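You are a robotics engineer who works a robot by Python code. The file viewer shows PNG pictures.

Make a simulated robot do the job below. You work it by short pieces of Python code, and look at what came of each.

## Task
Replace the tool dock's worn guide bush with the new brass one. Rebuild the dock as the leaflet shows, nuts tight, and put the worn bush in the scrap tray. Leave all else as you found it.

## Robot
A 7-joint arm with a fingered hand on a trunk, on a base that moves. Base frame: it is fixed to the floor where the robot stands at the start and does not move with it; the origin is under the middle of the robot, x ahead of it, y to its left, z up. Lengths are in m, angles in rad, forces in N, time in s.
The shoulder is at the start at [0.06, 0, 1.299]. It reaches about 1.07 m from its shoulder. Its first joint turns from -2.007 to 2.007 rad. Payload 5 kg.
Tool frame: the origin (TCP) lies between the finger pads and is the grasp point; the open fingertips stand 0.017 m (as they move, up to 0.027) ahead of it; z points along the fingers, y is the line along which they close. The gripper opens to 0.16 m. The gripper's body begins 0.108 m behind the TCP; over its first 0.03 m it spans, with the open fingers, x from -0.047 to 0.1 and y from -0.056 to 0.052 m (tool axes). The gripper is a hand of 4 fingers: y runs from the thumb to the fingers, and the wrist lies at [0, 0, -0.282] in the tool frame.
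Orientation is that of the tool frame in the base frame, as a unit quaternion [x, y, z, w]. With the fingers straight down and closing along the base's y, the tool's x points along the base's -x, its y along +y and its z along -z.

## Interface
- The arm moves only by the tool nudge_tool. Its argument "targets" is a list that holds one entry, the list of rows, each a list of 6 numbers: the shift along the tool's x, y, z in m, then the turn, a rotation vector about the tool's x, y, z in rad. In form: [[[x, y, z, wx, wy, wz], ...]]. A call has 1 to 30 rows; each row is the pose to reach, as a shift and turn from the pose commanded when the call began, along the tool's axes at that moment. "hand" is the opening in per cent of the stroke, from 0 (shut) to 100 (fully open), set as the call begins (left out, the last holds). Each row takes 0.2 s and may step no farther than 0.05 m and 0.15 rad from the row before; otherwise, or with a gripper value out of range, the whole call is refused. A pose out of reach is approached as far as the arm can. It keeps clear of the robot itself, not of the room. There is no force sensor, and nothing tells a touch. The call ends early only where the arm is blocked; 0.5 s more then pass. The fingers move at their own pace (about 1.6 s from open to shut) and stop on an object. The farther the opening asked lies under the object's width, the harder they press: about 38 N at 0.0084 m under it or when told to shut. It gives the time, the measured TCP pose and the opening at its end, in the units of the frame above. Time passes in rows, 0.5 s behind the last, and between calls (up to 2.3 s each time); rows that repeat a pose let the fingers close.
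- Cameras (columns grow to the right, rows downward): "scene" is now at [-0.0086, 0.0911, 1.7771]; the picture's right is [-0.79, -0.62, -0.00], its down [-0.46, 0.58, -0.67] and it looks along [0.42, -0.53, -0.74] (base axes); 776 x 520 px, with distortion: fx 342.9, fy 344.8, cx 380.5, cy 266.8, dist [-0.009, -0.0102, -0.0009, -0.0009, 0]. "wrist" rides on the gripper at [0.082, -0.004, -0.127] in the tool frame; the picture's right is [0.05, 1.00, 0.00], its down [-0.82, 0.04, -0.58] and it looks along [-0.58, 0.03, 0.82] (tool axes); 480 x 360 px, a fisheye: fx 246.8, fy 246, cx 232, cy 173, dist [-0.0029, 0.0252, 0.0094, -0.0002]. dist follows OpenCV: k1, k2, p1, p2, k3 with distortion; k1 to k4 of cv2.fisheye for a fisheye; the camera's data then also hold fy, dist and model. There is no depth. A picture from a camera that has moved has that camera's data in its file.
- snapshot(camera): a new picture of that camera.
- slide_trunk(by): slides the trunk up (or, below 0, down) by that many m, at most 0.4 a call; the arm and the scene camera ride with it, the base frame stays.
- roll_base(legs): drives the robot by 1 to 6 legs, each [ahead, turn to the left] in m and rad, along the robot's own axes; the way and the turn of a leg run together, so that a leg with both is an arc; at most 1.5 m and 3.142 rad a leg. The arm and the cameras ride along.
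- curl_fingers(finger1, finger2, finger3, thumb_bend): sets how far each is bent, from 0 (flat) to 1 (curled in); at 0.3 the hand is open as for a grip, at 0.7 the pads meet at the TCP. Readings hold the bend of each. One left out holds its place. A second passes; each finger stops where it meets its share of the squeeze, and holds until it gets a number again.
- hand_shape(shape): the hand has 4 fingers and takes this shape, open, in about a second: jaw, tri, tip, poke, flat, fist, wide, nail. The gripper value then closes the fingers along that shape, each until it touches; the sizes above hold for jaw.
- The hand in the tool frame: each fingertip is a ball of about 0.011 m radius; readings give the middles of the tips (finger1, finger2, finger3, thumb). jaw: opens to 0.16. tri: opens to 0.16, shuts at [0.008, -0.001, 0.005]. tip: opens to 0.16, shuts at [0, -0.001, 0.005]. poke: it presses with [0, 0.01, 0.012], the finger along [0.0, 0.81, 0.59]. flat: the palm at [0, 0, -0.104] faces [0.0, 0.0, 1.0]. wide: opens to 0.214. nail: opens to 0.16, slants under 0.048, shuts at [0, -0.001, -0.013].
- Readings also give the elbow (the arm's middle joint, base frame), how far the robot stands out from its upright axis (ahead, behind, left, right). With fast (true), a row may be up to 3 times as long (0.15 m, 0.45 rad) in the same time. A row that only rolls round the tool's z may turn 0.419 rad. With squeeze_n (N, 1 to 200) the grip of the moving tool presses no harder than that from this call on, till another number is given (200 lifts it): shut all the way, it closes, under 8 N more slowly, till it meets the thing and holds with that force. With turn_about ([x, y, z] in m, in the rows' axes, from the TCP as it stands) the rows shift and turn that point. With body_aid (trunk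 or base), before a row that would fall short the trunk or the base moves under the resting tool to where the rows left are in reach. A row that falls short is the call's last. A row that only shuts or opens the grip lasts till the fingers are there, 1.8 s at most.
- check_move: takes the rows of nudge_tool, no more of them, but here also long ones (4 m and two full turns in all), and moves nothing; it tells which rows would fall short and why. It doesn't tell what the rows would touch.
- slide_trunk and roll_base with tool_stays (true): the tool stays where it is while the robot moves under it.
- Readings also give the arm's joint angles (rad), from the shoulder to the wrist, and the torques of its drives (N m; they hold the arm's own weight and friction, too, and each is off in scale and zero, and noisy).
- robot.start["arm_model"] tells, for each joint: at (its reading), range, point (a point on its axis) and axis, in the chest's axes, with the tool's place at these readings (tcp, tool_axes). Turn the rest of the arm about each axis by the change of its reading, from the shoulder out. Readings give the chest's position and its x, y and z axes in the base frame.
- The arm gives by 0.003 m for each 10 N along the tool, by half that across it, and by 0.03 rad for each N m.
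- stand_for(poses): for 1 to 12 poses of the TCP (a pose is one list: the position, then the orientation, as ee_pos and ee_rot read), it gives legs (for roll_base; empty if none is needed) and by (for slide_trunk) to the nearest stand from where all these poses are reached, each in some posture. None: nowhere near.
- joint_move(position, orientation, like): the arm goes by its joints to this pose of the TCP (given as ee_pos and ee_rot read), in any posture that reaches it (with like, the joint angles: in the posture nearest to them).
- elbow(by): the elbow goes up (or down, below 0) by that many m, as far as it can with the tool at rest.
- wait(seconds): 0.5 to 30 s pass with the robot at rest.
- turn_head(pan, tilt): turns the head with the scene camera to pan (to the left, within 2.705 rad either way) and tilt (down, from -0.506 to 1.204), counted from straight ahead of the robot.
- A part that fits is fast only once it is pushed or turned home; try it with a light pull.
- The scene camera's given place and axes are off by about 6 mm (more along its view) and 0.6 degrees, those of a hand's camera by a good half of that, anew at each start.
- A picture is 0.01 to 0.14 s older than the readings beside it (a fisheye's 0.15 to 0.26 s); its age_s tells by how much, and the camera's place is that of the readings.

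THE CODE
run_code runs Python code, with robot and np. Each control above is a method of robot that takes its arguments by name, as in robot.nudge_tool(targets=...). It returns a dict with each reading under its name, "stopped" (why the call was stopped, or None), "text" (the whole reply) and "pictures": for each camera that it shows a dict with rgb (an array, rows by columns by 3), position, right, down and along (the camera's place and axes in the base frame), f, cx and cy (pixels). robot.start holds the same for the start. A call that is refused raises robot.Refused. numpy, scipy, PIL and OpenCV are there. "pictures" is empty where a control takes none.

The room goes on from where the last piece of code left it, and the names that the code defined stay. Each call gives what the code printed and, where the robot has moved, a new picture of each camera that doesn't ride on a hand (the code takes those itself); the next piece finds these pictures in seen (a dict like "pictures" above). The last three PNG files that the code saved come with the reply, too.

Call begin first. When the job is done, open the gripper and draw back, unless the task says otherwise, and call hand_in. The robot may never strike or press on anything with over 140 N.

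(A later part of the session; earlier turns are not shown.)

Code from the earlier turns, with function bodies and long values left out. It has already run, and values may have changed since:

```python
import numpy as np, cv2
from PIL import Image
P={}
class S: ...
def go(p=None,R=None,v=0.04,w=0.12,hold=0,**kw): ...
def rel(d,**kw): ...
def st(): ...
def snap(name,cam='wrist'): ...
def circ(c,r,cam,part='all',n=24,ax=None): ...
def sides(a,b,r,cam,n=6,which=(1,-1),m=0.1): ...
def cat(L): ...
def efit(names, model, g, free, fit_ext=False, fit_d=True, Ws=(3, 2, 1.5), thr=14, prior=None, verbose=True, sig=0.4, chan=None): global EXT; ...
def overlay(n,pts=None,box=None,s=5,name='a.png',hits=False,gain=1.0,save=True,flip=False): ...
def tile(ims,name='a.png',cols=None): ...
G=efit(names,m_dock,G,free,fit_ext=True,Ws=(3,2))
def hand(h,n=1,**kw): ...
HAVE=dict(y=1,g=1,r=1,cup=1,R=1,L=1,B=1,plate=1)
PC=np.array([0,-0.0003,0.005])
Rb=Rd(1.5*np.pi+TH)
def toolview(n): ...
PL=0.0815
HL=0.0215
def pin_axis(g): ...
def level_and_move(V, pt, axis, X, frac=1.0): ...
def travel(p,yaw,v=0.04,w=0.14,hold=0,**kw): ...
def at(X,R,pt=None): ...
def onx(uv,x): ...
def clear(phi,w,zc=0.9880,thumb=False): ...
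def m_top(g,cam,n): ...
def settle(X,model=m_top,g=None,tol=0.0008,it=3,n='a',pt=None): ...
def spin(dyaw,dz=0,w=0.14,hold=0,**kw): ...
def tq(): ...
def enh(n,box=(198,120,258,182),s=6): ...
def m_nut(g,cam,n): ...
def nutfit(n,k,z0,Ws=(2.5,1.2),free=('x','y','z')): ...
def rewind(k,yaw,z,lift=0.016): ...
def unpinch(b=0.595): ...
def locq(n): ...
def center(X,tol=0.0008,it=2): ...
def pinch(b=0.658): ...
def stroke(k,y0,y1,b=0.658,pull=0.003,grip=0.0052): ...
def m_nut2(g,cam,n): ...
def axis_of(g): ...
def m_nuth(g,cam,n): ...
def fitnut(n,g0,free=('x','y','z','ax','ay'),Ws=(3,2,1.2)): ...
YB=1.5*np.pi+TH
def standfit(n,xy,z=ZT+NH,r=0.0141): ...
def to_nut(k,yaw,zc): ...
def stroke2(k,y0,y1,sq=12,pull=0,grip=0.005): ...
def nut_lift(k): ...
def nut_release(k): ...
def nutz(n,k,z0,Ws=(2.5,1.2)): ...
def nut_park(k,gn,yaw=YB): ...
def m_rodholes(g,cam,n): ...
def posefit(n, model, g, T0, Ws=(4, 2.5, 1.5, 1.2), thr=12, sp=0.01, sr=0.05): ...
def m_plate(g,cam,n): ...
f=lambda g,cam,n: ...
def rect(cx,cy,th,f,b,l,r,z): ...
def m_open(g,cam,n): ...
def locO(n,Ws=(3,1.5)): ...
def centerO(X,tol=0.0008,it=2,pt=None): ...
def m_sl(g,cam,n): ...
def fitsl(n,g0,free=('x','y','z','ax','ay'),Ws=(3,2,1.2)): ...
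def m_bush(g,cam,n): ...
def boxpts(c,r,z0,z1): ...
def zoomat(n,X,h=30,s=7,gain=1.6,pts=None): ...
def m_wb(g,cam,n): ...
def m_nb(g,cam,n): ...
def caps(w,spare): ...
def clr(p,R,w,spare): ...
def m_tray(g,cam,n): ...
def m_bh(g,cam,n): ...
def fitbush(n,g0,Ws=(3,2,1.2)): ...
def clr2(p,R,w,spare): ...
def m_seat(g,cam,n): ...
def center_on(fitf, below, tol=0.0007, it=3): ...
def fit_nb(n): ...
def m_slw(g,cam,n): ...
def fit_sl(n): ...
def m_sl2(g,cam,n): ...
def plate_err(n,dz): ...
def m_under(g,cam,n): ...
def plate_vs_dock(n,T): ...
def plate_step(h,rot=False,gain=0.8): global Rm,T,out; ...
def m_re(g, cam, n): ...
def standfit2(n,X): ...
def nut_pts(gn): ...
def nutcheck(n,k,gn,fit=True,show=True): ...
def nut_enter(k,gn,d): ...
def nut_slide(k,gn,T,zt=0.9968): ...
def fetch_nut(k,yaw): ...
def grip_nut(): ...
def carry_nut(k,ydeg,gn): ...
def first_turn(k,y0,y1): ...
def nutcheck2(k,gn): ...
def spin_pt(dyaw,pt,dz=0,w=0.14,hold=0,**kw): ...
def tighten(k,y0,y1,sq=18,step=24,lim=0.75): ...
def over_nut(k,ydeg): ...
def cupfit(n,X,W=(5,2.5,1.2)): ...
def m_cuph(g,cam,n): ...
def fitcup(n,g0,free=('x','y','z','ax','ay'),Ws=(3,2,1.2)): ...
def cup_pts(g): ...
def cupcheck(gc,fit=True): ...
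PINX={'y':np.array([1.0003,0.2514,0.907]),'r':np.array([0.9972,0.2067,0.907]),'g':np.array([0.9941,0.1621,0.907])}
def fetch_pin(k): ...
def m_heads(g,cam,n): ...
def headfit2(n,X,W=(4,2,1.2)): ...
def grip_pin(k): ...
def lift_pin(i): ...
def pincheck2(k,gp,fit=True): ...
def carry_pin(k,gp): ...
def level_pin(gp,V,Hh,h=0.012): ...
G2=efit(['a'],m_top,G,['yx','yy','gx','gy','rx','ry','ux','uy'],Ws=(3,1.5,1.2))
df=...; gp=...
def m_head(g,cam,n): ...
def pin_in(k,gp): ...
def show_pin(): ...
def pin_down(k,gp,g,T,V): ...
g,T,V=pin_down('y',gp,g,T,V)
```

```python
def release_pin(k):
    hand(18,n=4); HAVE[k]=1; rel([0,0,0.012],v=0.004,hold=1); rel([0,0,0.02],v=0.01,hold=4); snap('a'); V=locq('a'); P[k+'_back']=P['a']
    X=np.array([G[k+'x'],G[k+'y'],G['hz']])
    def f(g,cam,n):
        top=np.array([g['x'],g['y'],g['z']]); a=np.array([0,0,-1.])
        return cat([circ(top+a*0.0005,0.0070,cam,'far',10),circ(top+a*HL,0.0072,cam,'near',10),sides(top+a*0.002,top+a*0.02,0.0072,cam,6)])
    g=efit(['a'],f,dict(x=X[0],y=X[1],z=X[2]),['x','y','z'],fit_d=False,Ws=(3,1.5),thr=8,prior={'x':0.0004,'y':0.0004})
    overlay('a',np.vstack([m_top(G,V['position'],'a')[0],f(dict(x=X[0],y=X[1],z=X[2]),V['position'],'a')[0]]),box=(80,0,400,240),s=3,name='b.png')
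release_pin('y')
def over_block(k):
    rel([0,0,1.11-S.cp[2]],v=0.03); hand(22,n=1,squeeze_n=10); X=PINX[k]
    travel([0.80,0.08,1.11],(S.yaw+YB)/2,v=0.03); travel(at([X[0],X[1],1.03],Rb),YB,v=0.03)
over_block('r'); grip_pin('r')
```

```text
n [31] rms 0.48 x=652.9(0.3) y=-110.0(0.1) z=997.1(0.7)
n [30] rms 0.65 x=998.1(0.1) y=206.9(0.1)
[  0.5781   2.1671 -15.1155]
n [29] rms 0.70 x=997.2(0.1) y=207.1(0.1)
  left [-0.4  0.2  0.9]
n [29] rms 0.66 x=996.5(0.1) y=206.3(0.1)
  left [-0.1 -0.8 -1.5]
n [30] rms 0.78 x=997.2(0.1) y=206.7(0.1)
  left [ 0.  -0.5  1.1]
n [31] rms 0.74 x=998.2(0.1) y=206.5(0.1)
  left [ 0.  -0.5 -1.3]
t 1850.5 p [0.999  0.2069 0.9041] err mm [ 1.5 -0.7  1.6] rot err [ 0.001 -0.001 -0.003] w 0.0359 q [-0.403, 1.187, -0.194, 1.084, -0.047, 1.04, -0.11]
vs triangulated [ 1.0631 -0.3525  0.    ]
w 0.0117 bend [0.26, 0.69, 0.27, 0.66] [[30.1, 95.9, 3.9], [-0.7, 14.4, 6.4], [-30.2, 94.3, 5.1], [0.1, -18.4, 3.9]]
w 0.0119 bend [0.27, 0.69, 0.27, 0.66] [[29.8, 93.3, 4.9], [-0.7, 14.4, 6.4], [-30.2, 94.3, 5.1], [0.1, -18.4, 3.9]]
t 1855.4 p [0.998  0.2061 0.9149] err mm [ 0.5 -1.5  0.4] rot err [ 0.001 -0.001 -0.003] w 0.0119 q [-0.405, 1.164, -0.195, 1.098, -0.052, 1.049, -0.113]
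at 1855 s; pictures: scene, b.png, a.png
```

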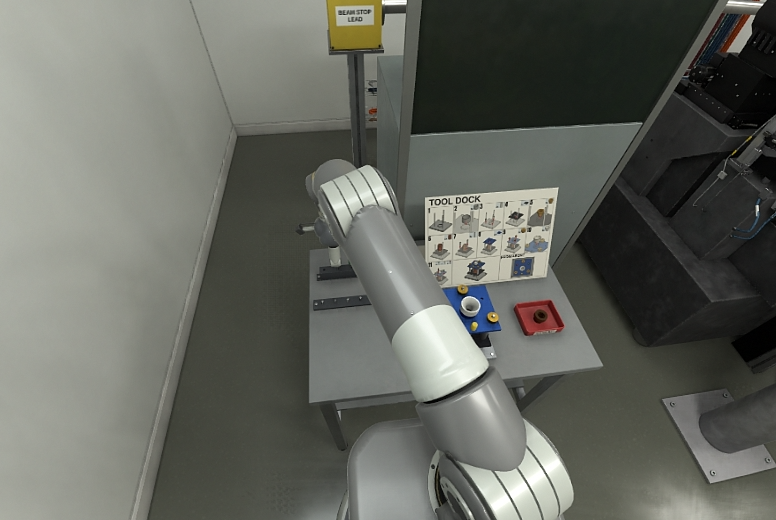

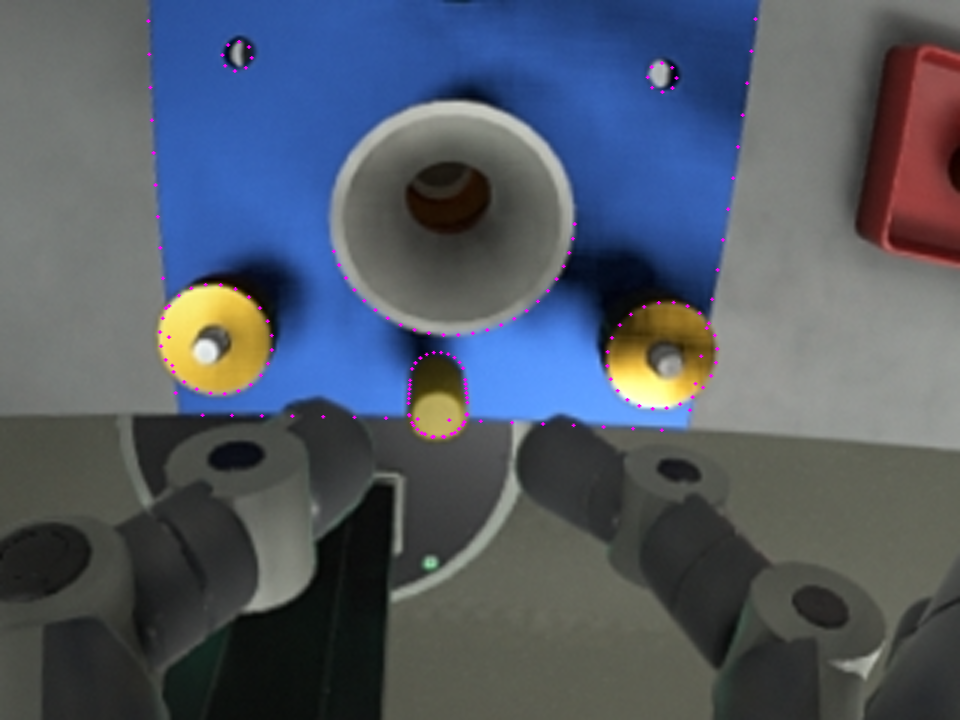

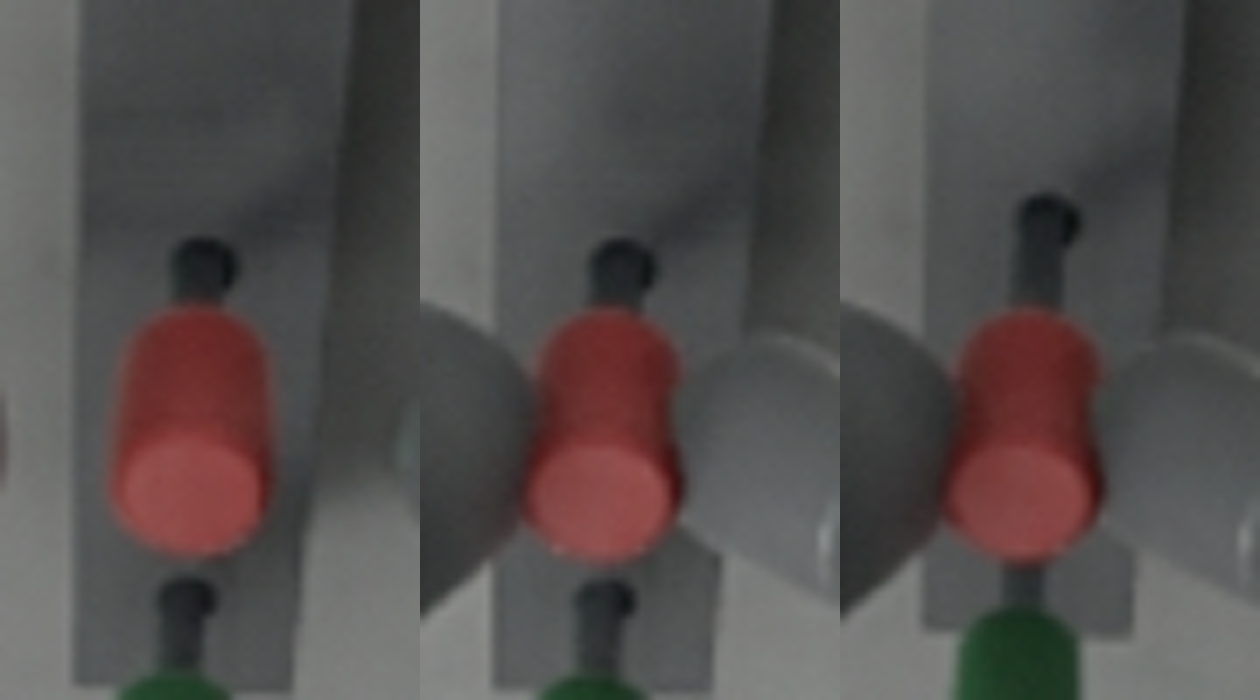

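```python
gp=lift_pin(2)
```

```text
[998.3 207.  923.2] 0.0119
[996.5 208.8 931.6] 0.0118
[998.8 206.8 939.6] 0.0123
[996.3 206.7 948. ] 0.0123
w 0.0123 bend [0.27, 0.68, 0.27, 0.66] [[29.8, 93.3, 4.9], [-0.7, 14.4, 6.4], [-30.2, 94.3, 5.1], [0.2, -18.1, 2.4]]
n [50] rms 0.76 tx=-0.8(0.4) ty=-0.1(0.1) tz=-2.2(0.6) ex=-0.5(0.3) ey=-3.4(0.2)
(array([-0.0008, -0.0001, -0.0022]), array([ 0.0026, -0.0406,  0.9992]))
at 1864 s; pictures: scene, a.png
```

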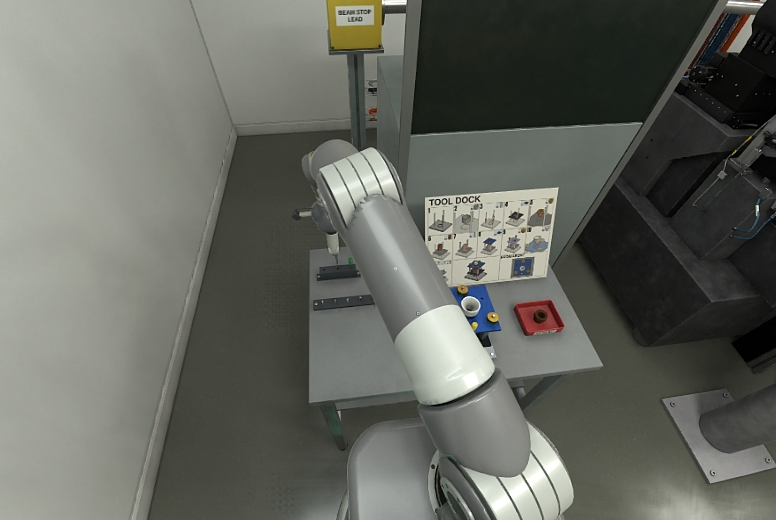

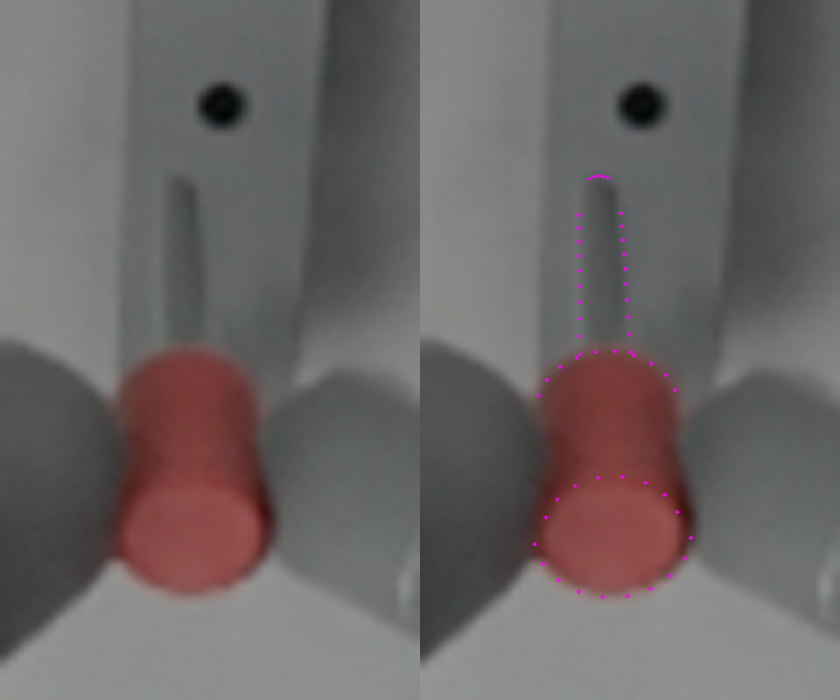

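```python
gp,df,V,Hh=carry_pin('r',gp)
```

```text
t 1875.2 p [ 0.7355 -0.0636  1.0778] err mm [-0.6  0.1  2.3] rot err [0.    0.    0.003] w 0.0108 q [-0.801, 0.728, -1.216, 2.14, 0.595, 1.089, 2.508]
n [46] rms 0.63 tx=-0.0(0.4) ty=-0.6(0.1) tz=-1.8(0.6) ex=-0.5(0.3) ey=-4.4(0.1)
n [13] rms 0.53 x=739.8(0.2) y=-65.9(0.2)
hole-model [ 0.7 -0.5  0. ] tip->model hole [  0.1   2.1 -23.3] in tool [-1.7  1.2 23.3] axis [ 0.037 -0.023 -0.999] w 0.0108
at 1875 s; pictures: scene, a.png, b.png
```

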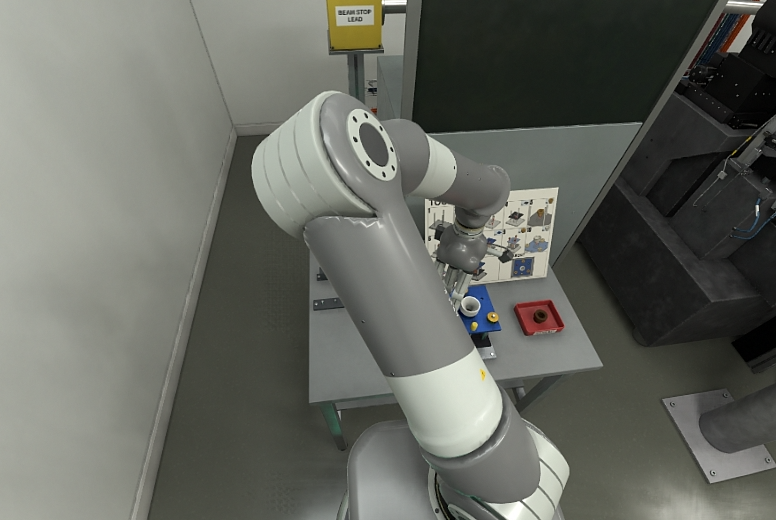

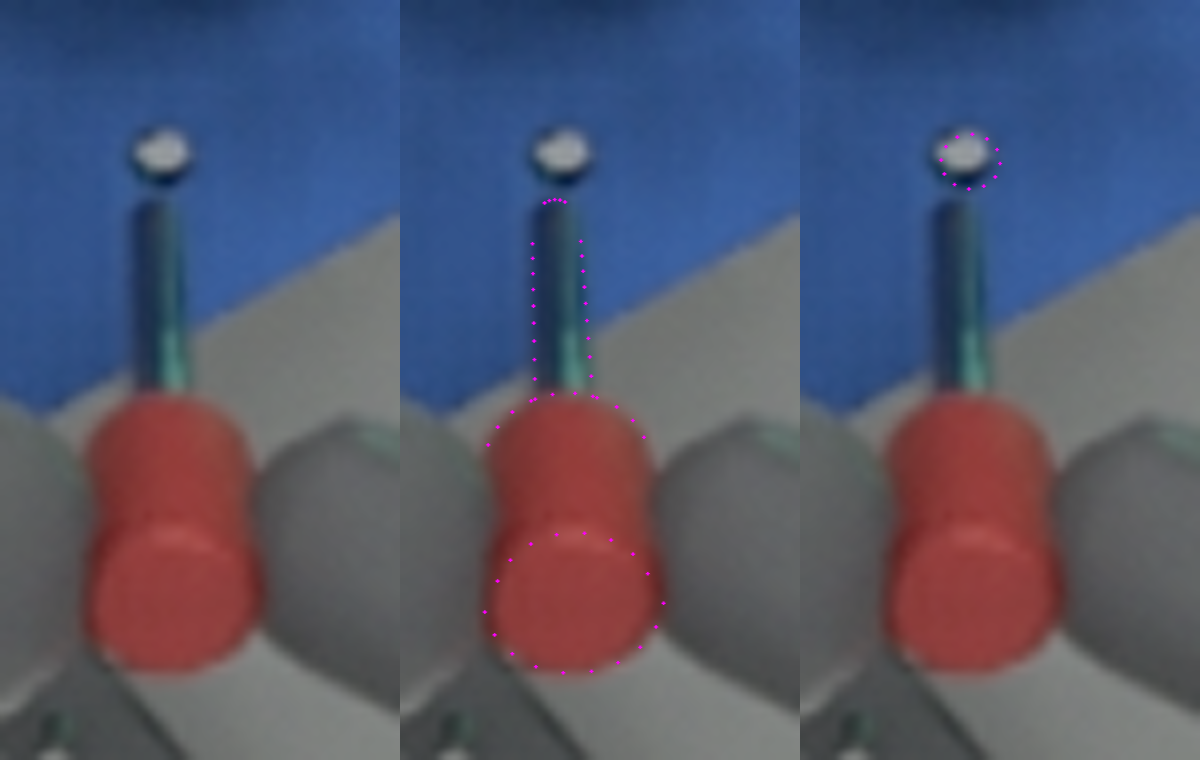

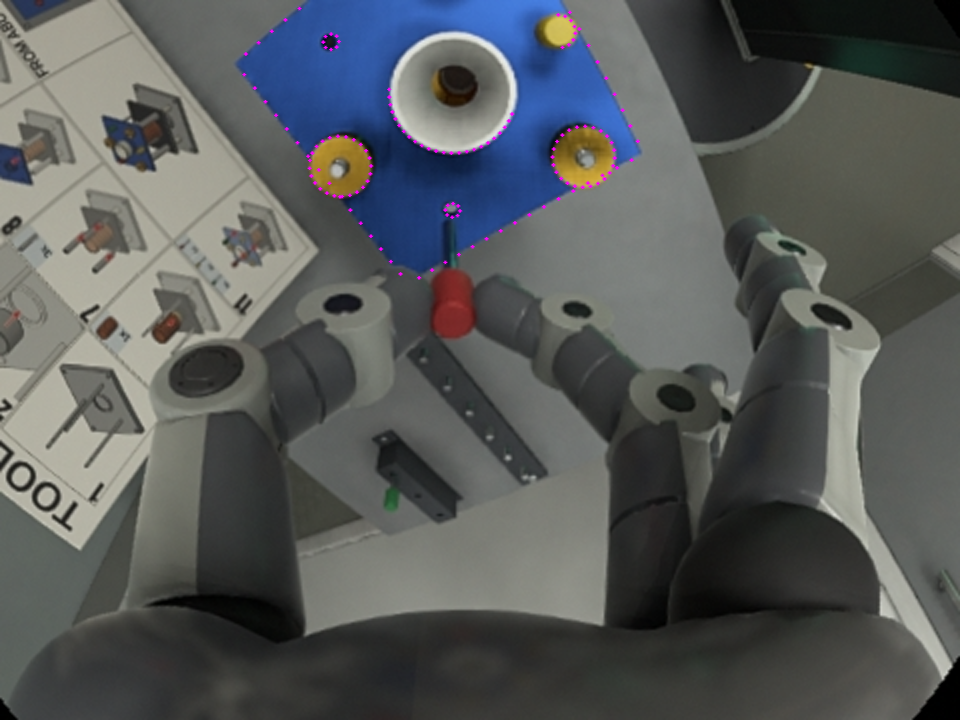

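```python
def align_pin(k,gp,V,Hh):
    G[k+'x'],G[k+'y']=Hh[:2]
    top,a=pin_axis(gp); p,R=level_and_move(V,top+a*PL,a,Hh+[0,0,0.014]); go(p,R,v=0.003,w=0.015,hold=5)
    gp,df,V,H2=pincheck2(k,gp); G[k+'x'],G[k+'y']=0.5*(Hh[:2]+H2[:2])
    for it in range(6):
        if np.linalg.norm(df[:2])<0.0006 and df[2]>-0.0055: break
        rel([df[0]*0.6,df[1]*0.6,min(0,max(df[2]+0.0045,-0.006))],v=0.002,hold=4); gp,df,V,_=pincheck2(k,gp)
    return gp,df,V
gp,df,V=align_pin('r',gp,V,Hh)
```

```text
n [48] rms 0.74 tx=-0.2(0.4) ty=-0.8(0.1) tz=-1.9(0.6) ex=1.3(0.3) ey=-4.5(0.2)
n [12] rms 0.48 x=739.8(0.2) y=-66.2(0.2)
hole-model [-0.  -0.3  0. ] tip->model hole [  1.3   1.7 -13. ] in tool [-2.2 -0.5 12.9] axis [-0.015 -0.017 -1.   ] w 0.0108
n [48] rms 0.72 tx=-0.5(0.4) ty=-0.7(0.1) tz=-1.7(0.6) ex=2.2(0.3) ey=-4.5(0.1)
hole-model [0. 0. 0.] tip->model hole [ 0.2 -0.7 -6.4] in tool [ 0.4 -0.9  6.4] axis [-0.026 -0.029 -0.999] w 0.0108
n [46] rms 0.66 tx=-0.4(0.4) ty=-0.7(0.1) tz=-1.6(0.6) ex=0.7(0.3) ey=-4.5(0.2)
hole-model [0. 0. 0.] tip->model hole [-0.6 -0.1 -5. ] in tool [0.4 0.2 5.1] axis [-0.013 -0.015 -1.   ] w 0.0108
n [46] rms 0.66 tx=-0.3(0.4) ty=-0.7(0.1) tz=-1.6(0.6) ex=0.6(0.3) ey=-4.6(0.1)
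hole-model [0. 0. 0.] tip->model hole [-0.7 -0.2 -5.1] in tool [0.5 0.2 5.1] axis [-0.011 -0.014 -1.   ] w 0.0108
n [45] rms 0.66 tx=-0.4(0.4) ty=-0.7(0.1) tz=-1.6(0.6) ex=0.5(0.3) ey=-4.6(0.2)
hole-model [0. 0. 0.] tip->model hole [ 0.1 -0.6 -4.8] in tool [ 0.4 -0.7  4.7] axis [-0.01  -0.013 -1.   ] w 0.0108
n [48] rms 0.65 tx=-0.1(0.4) ty=-0.6(0.1) tz=-1.8(0.6) ex=-0.1(0.3) ey=-4.5(0.2)
hole-model [0. 0. 0.] tip->model hole [-0.1 -0.2 -5. ] in tool [ 0.2 -0.3  5. ] axis [-0.004 -0.004 -1.   ] w 0.0108
at 1883 s; pictures: scene, a.png
```

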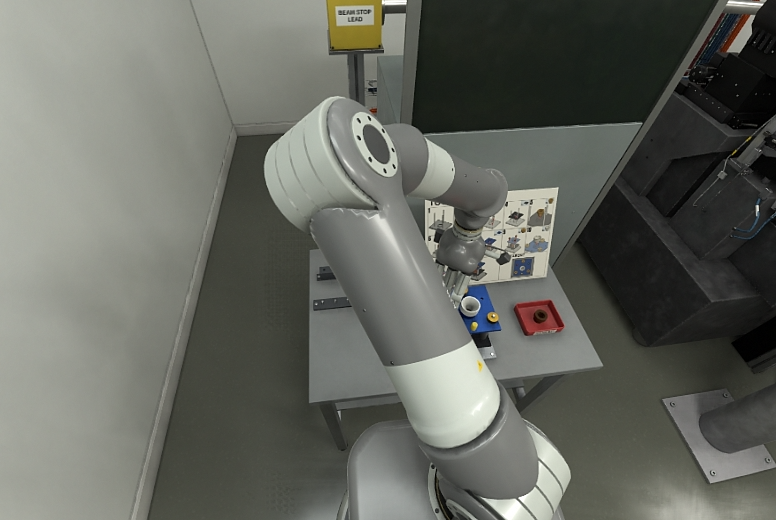

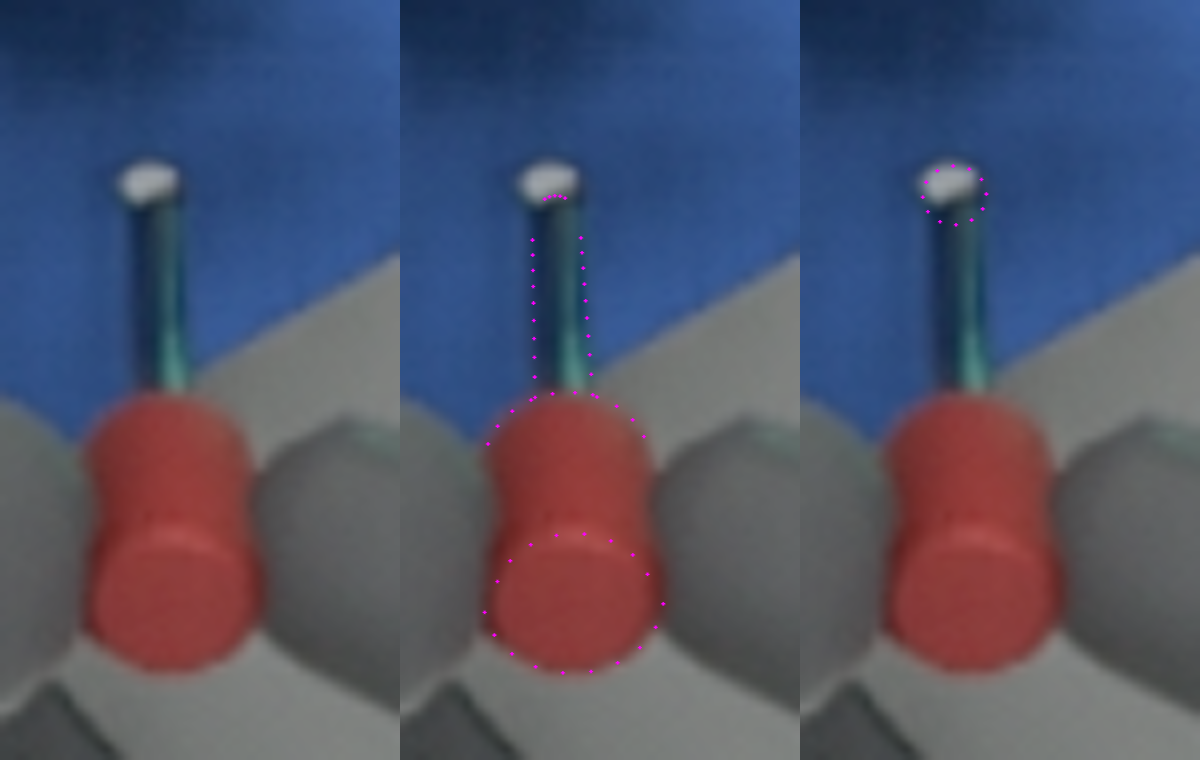

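```python
dd=S.cR.apply([0.0003,-0.0006,0]); rel([dd[0],dd[1],-0.002],hold=3); gp,df,V,_=pincheck2('r',gp); os_=np.array(Image.open('a.png')); Image.fromarray(os_).save('b.png')
g,T,V=pin_in('r',gp)
rel([0,0,-0.009],v=0.0015,hold=3); g,T,V=pin_in('r',gp); show_pin()
```

```text
n [51] rms 0.64 tx=0.2(0.4) ty=-0.8(0.1) tz=-2.2(0.6) ex=-0.2(0.3) ey=-4.3(0.1)
hole-model [0. 0. 0.] tip->model hole [-0.2 -0.1 -3.1] in tool [ 0.1 -0.1  3.1] axis [-0.004  0.002 -1.   ] w 0.0108
head top z 1.0590 off [-0.5  0.1] tz -2.4 ty -0.8 w 0.0108
head top z 1.0495 off [-1.5  0.7] tz -3.0 ty -1.3 w 0.0087
at 1886 s; pictures: scene, b.png, a.png
```

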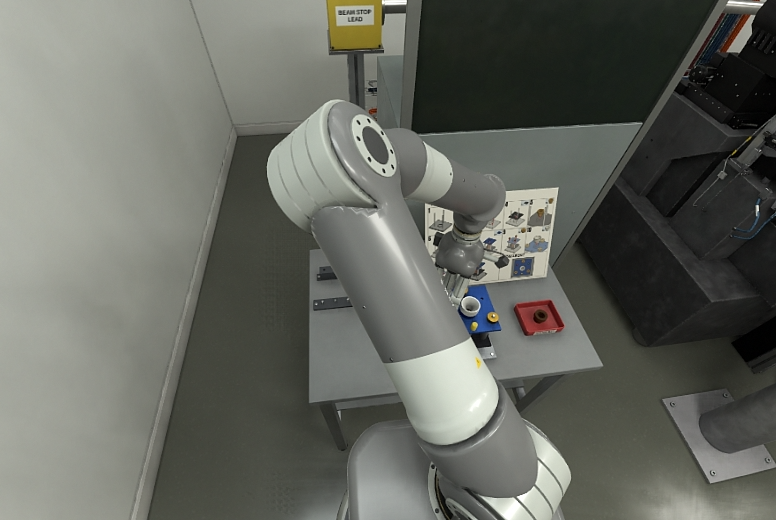

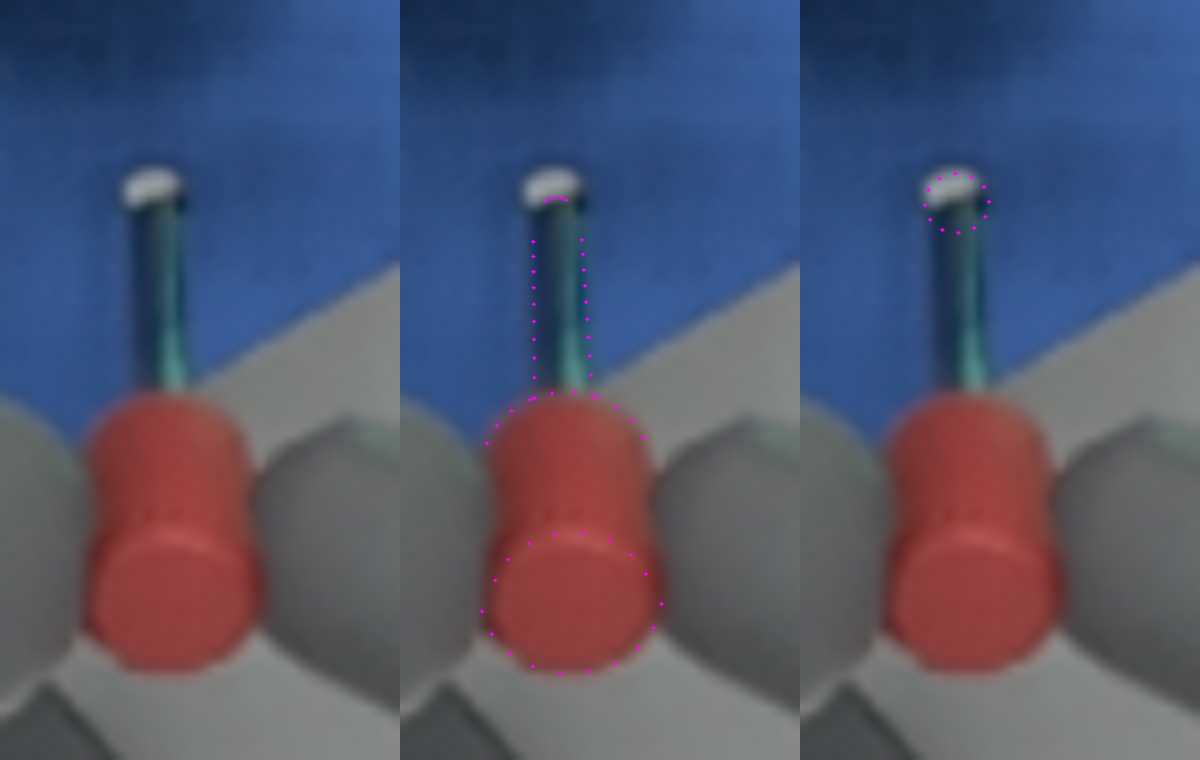

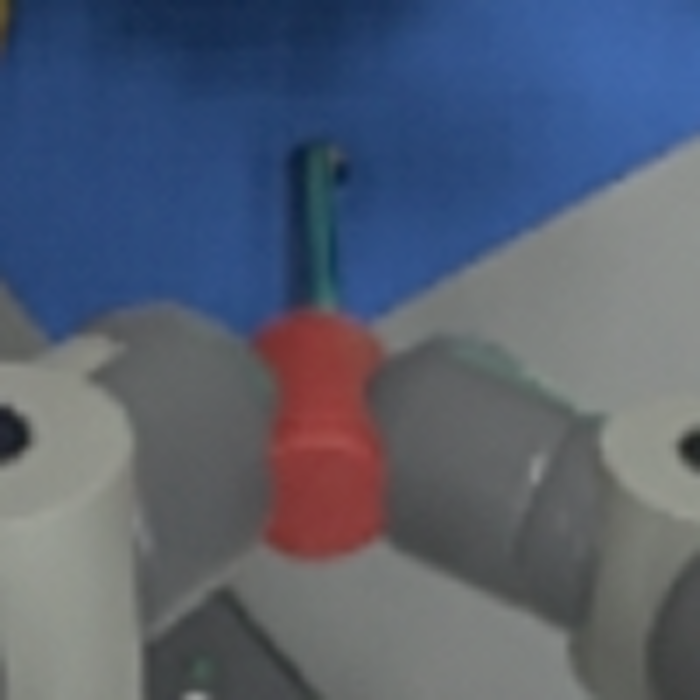

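```python
g,T,V=pin_down('r',gp,g,T,V)
```

```text
head top z 1.0406 off [-1.3  0. ] tz -2.9 ty -1.4 w 0.0087
head top z 1.0296 off [ 1.6 -0.5] tz -2.3 ty -0.9 w 0.0052
head top z 1.0192 off [1.  0.5] tz -2.5 ty -0.9 w 0.0051
head top z 1.0094 off [-0.2 -1.7] tz -2.3 ty -0.7 w 0.0054
head top z 0.9998 off [-0.2  0.9] tz -2.5 ty -0.8 w 0.0059
head top z 0.9973 off [-0.3 -0.4] tz -2.2 ty -0.8 w 0.0059
t 1897.0 p [ 0.7388 -0.0659  0.9947] err mm [-1.1 -1.4  1.4] rot err [-0.001  0.002  0.003] w 0.0059 q [-0.651, 0.881, -1.03, 2.107, 0.782, 1.025, 2.426]
at 1897 s; pictures: scene, a.png
```

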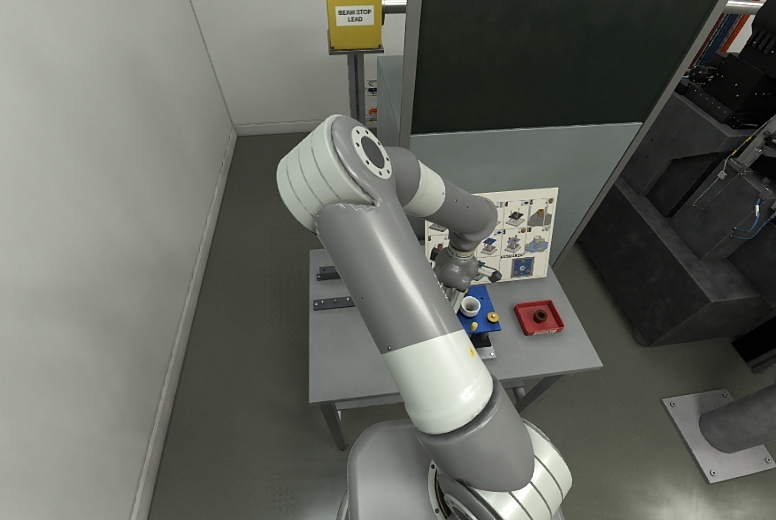

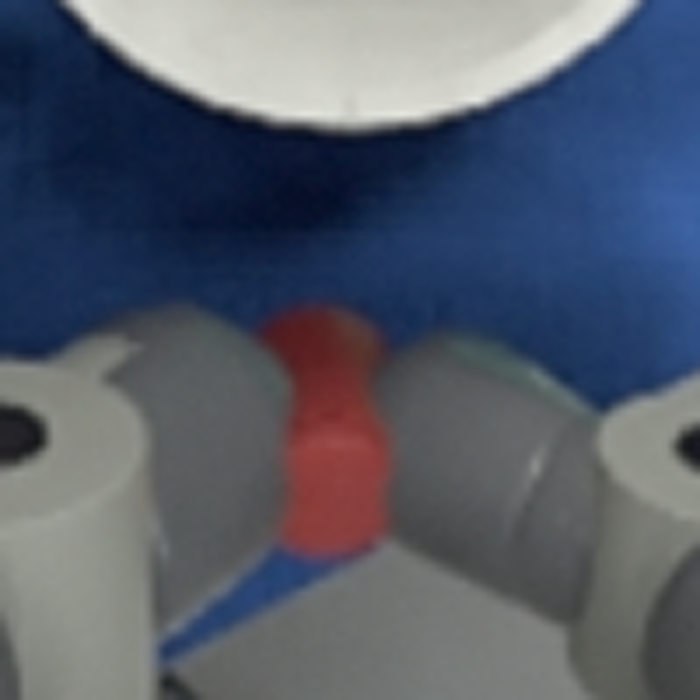

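```python
release_pin('r')
rel([0,0,1.11-S.cp[2]],v=0.03); travel(S.cp,np.radians(130))
over_block('g'); grip_pin('g')
```

```text
n [32] rms 0.42 x=740.1(0.2) y=-66.0(0.3) z=996.7(0.8)
n [29] rms 0.64 x=993.9(0.1) y=162.7(0.1)
[  0.6837   1.048  -14.6973]
n [32] rms 0.71 x=993.5(0.1) y=163.5(0.1)
  left [ 0.3  0.7 -0.3]
n [31] rms 0.69 x=993.2(0.1) y=162.9(0.1)
  left [ 0.4 -1.   0.3]
n [29] rms 0.59 x=993.9(0.1) y=162.8(0.1)
  left [-0.6  0.5  0.2]
n [32] rms 0.77 x=994.4(0.1) y=162.4(0.1)
  left [ 0.5 -0.2 -0.2]
t 1918.0 p [0.9948 0.1619 0.9035] err mm [ 0.2 -1.9  0.9] rot err [ 0.001  0.001 -0.005] w 0.0339 q [-0.326, 1.155, -0.154, 1.148, -0.075, 0.995, -0.141]
vs triangulated [ 0.7216 -0.552   0.    ]
w 0.0099 bend [0.24, 0.68, 0.23, 0.67] [[29.9, 98.2, 2.6], [0.2, 14.3, 5.4], [-29.9, 100.2, 3.4], [-0.3, -18.0, 4.1]]
w 0.0102 bend [0.25, 0.68, 0.23, 0.67] [[29.5, 96.7, 4.2], [0.2, 14.3, 5.4], [-29.9, 100.2, 3.4], [-0.3, -18.0, 4.1]]
t 1922.6 p [0.9935 0.1626 0.9163] err mm [-1.1 -1.2  1.7] rot err [ 0.001 -0.001 -0.005] w 0.0102 q [-0.328, 1.131, -0.157, 1.159, -0.08, 1.011, -0.143]
at 1923 s; pictures: scene, b.png, a.png
```

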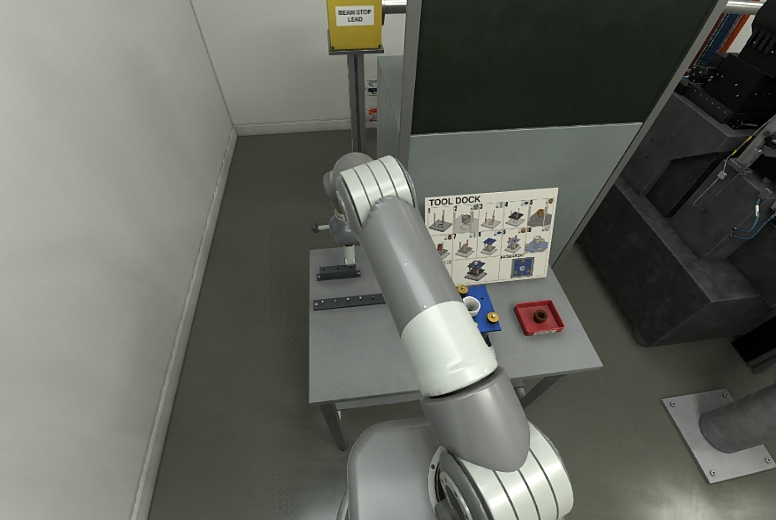

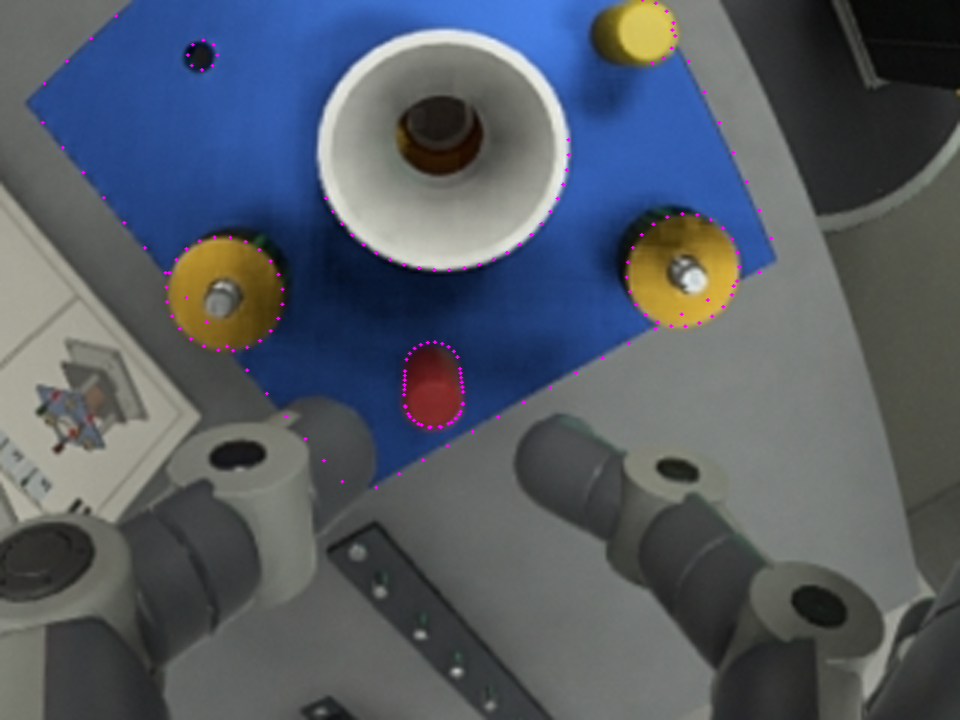

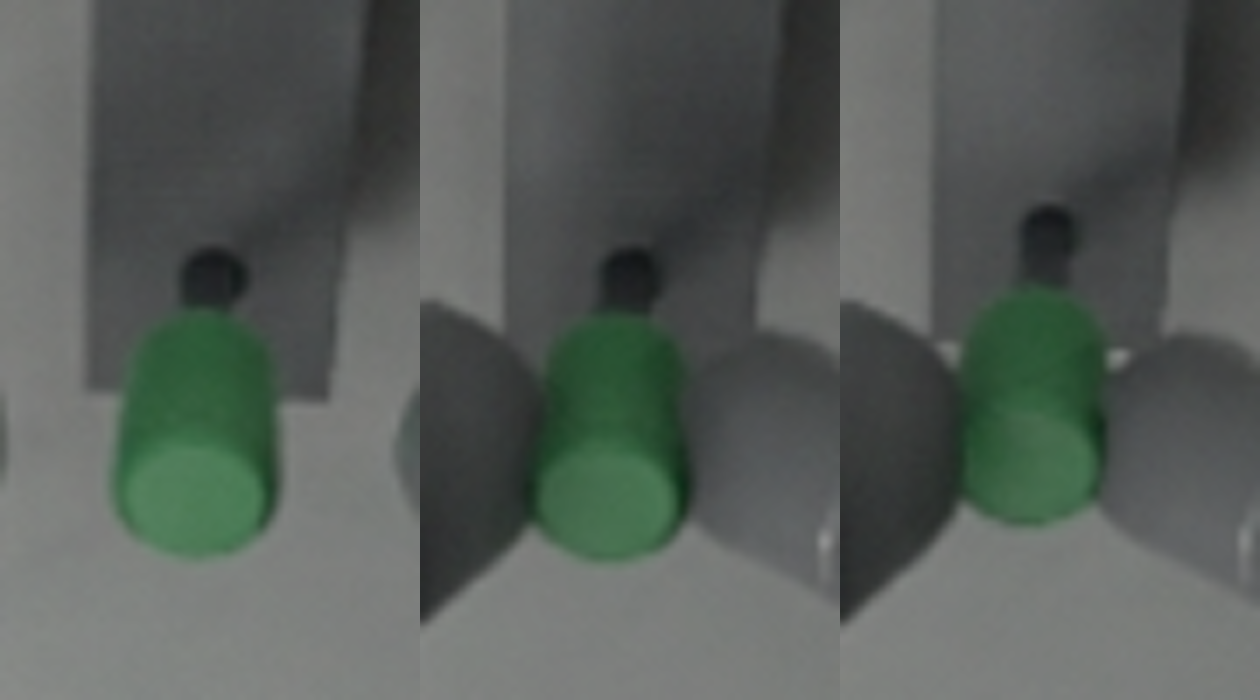

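```python
rel([0,0,-0.007],v=0.002,hold=2); hand(22,n=4); rel([0,0,0.02],v=0.006,hold=3)
snap('a'); X=headfit2('a',PINX['g']); print(X); PINX['g']=X
grip_pin('g')
```

```text
n [31] rms 0.80 x=994.7(0.1) y=161.6(0.1)
[0.9947 0.1616 0.9062]
n [31] rms 0.74 x=994.9(0.1) y=161.8(0.1)
[ -0.7592   1.3383 -16.0599]
n [31] rms 0.65 x=995.2(0.1) y=163.4(0.1)
  left [1.  0.9 1.3]
n [32] rms 0.70 x=995.0(0.1) y=161.9(0.1)
  left [ 0.5  0.1 -1.2]
n [30] rms 0.68 x=994.9(0.1) y=162.4(0.1)
  left [0.3 0.8 1.3]
n [32] rms 0.69 x=993.9(0.1) y=163.0(0.1)
  left [-0.1 -0.8  0.1]
t 1935.0 p [0.9945 0.1634 0.9035] err mm [-1.3 -0.4  1.3] rot err [ 0.001  0.001 -0.006] w 0.0341 q [-0.323, 1.157, -0.15, 1.141, -0.08, 1.0, -0.14]
vs triangulated [-0.7152  1.4383  0.    ]
w 0.0118 bend [0.26, 0.69, 0.23, 0.66] [[30.6, 95.6, 4.7], [0.1, 14.2, 6.3], [-30.6, 99.4, 2.8], [-0.3, -19.3, 3.4]]
w 0.0118 bend [0.26, 0.69, 0.23, 0.66] [[30.1, 94.9, 4.2], [0.1, 14.2, 6.3], [-30.6, 99.4, 2.8], [-0.3, -19.3, 3.4]]
t 1939.5 p [0.9945 0.1624 0.9166] err mm [-1.3 -1.4  2.4] rot err [ 0.003 -0.    -0.006] w 0.0118 q [-0.325, 1.133, -0.152, 1.155, -0.086, 1.011, -0.141]
at 1940 s; pictures: scene, a.png
```

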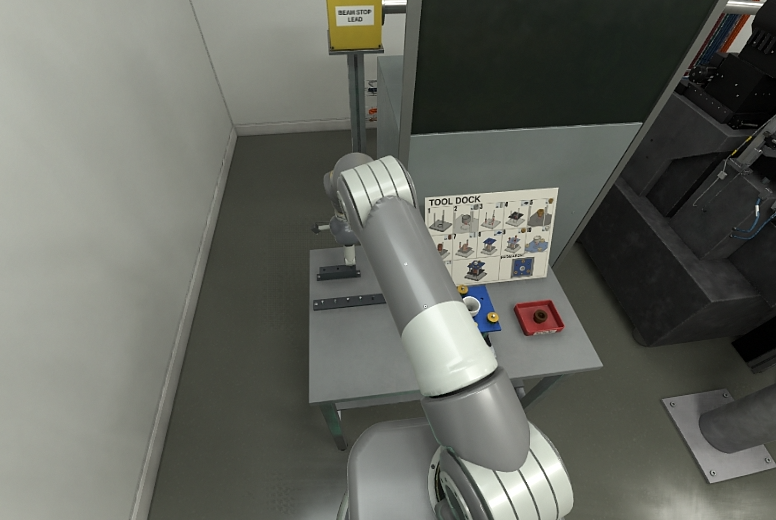

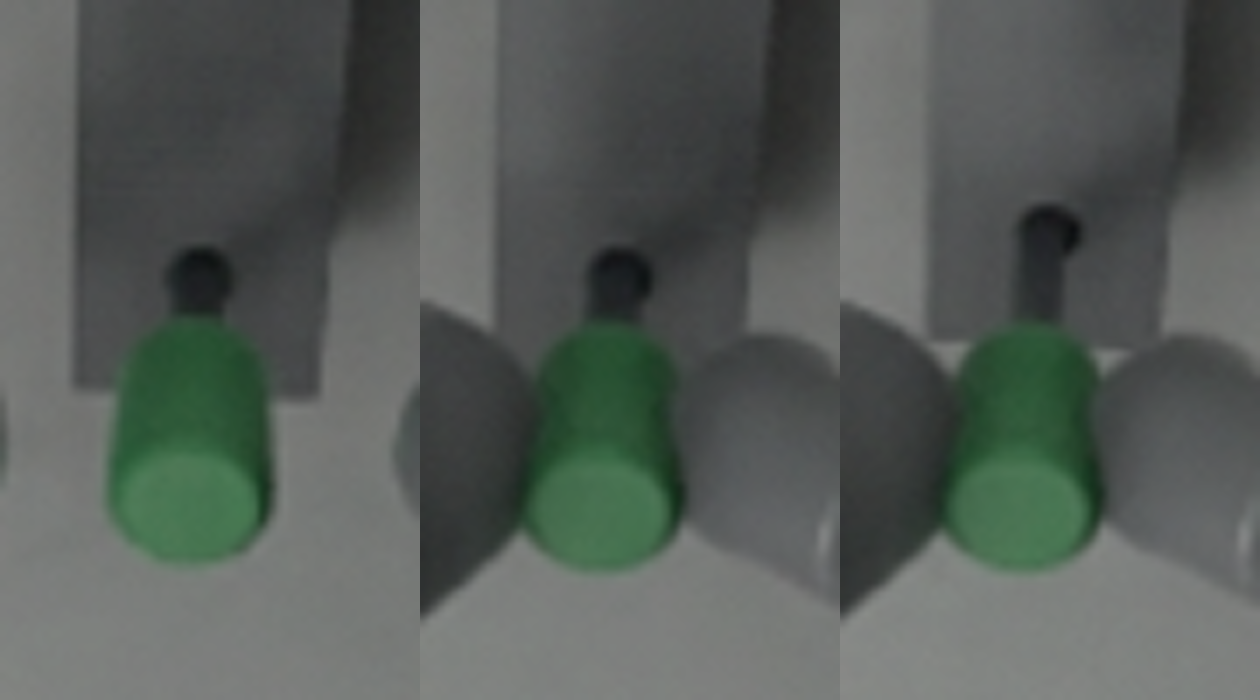

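```python
gp=lift_pin(3)
```

```text
[994.8 162.6 924.1] 0.0118
[995.2 163.  931.4] 0.0118
[996.2 163.3 938.9] 0.0118
[994.2 161.9 947.4] 0.0118
w 0.0118 bend [0.26, 0.68, 0.27, 0.66] [[30.1, 94.9, 4.2], [0.1, 14.2, 6.3], [-30.3, 95.1, 3.6], [0.0, -17.2, 3.2]]
n [51] rms 0.62 tx=-1.0(0.4) ty=-0.2(0.1) tz=-3.5(0.6) ex=-1.2(0.3) ey=-4.0(0.1)
(array([-0.001 , -0.0002, -0.0035]), array([-0.0021, -0.0469,  0.9989]))
at 1948 s; pictures: scene, a.png
```

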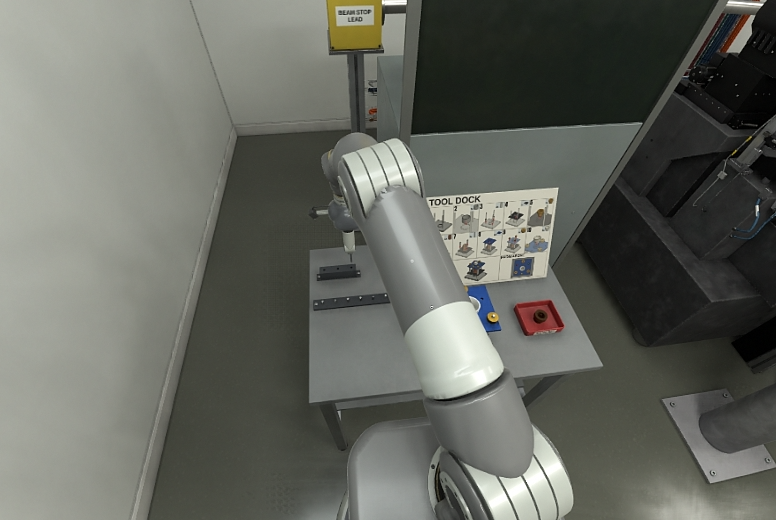

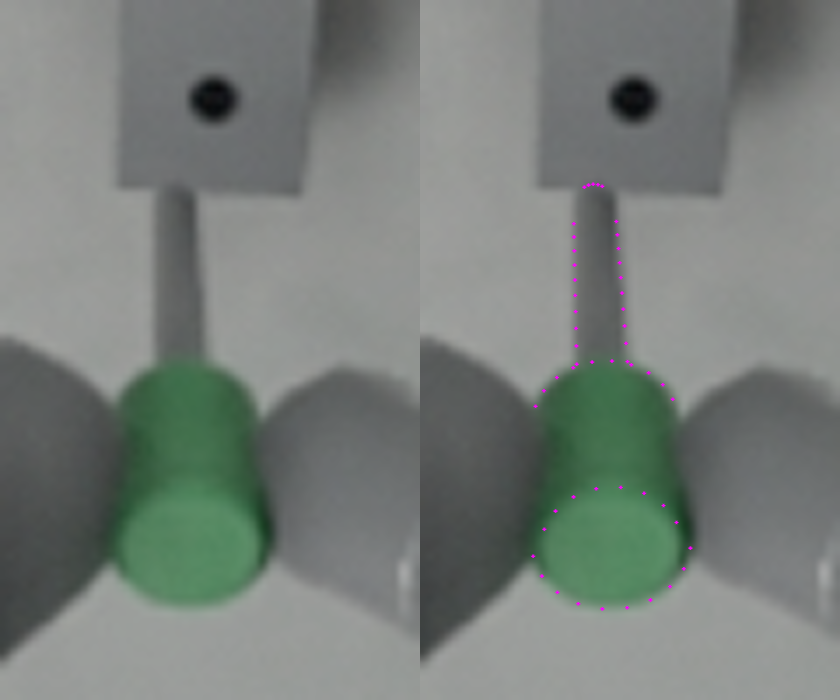

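```python
gp,df,V,Hh=carry_pin('g',gp)
```

```text
t 1955.9 p [ 0.7341 -0.163   1.0759] err mm [-0.8 -0.9  1.9] rot err [-0.    -0.    -0.001] w 0.0117 q [0.178, 0.419, -0.25, 2.035, -0.058, 0.817, -1.368]
n [53] rms 0.60 tx=-0.9(0.4) ty=-0.1(0.1) tz=-3.9(0.6) ex=-1.2(0.3) ey=-4.6(0.1)
n [13] rms 0.59 x=732.9(0.2) y=-165.8(0.2)
hole-model [ 0.9 -0.7  0. ] tip->model hole [  1.5   1.3 -24. ] in tool [ 0.3  2.  24. ] axis [-0.046 -0.032 -0.998] w 0.0117
at 1956 s; pictures: scene, a.png, b.png
```

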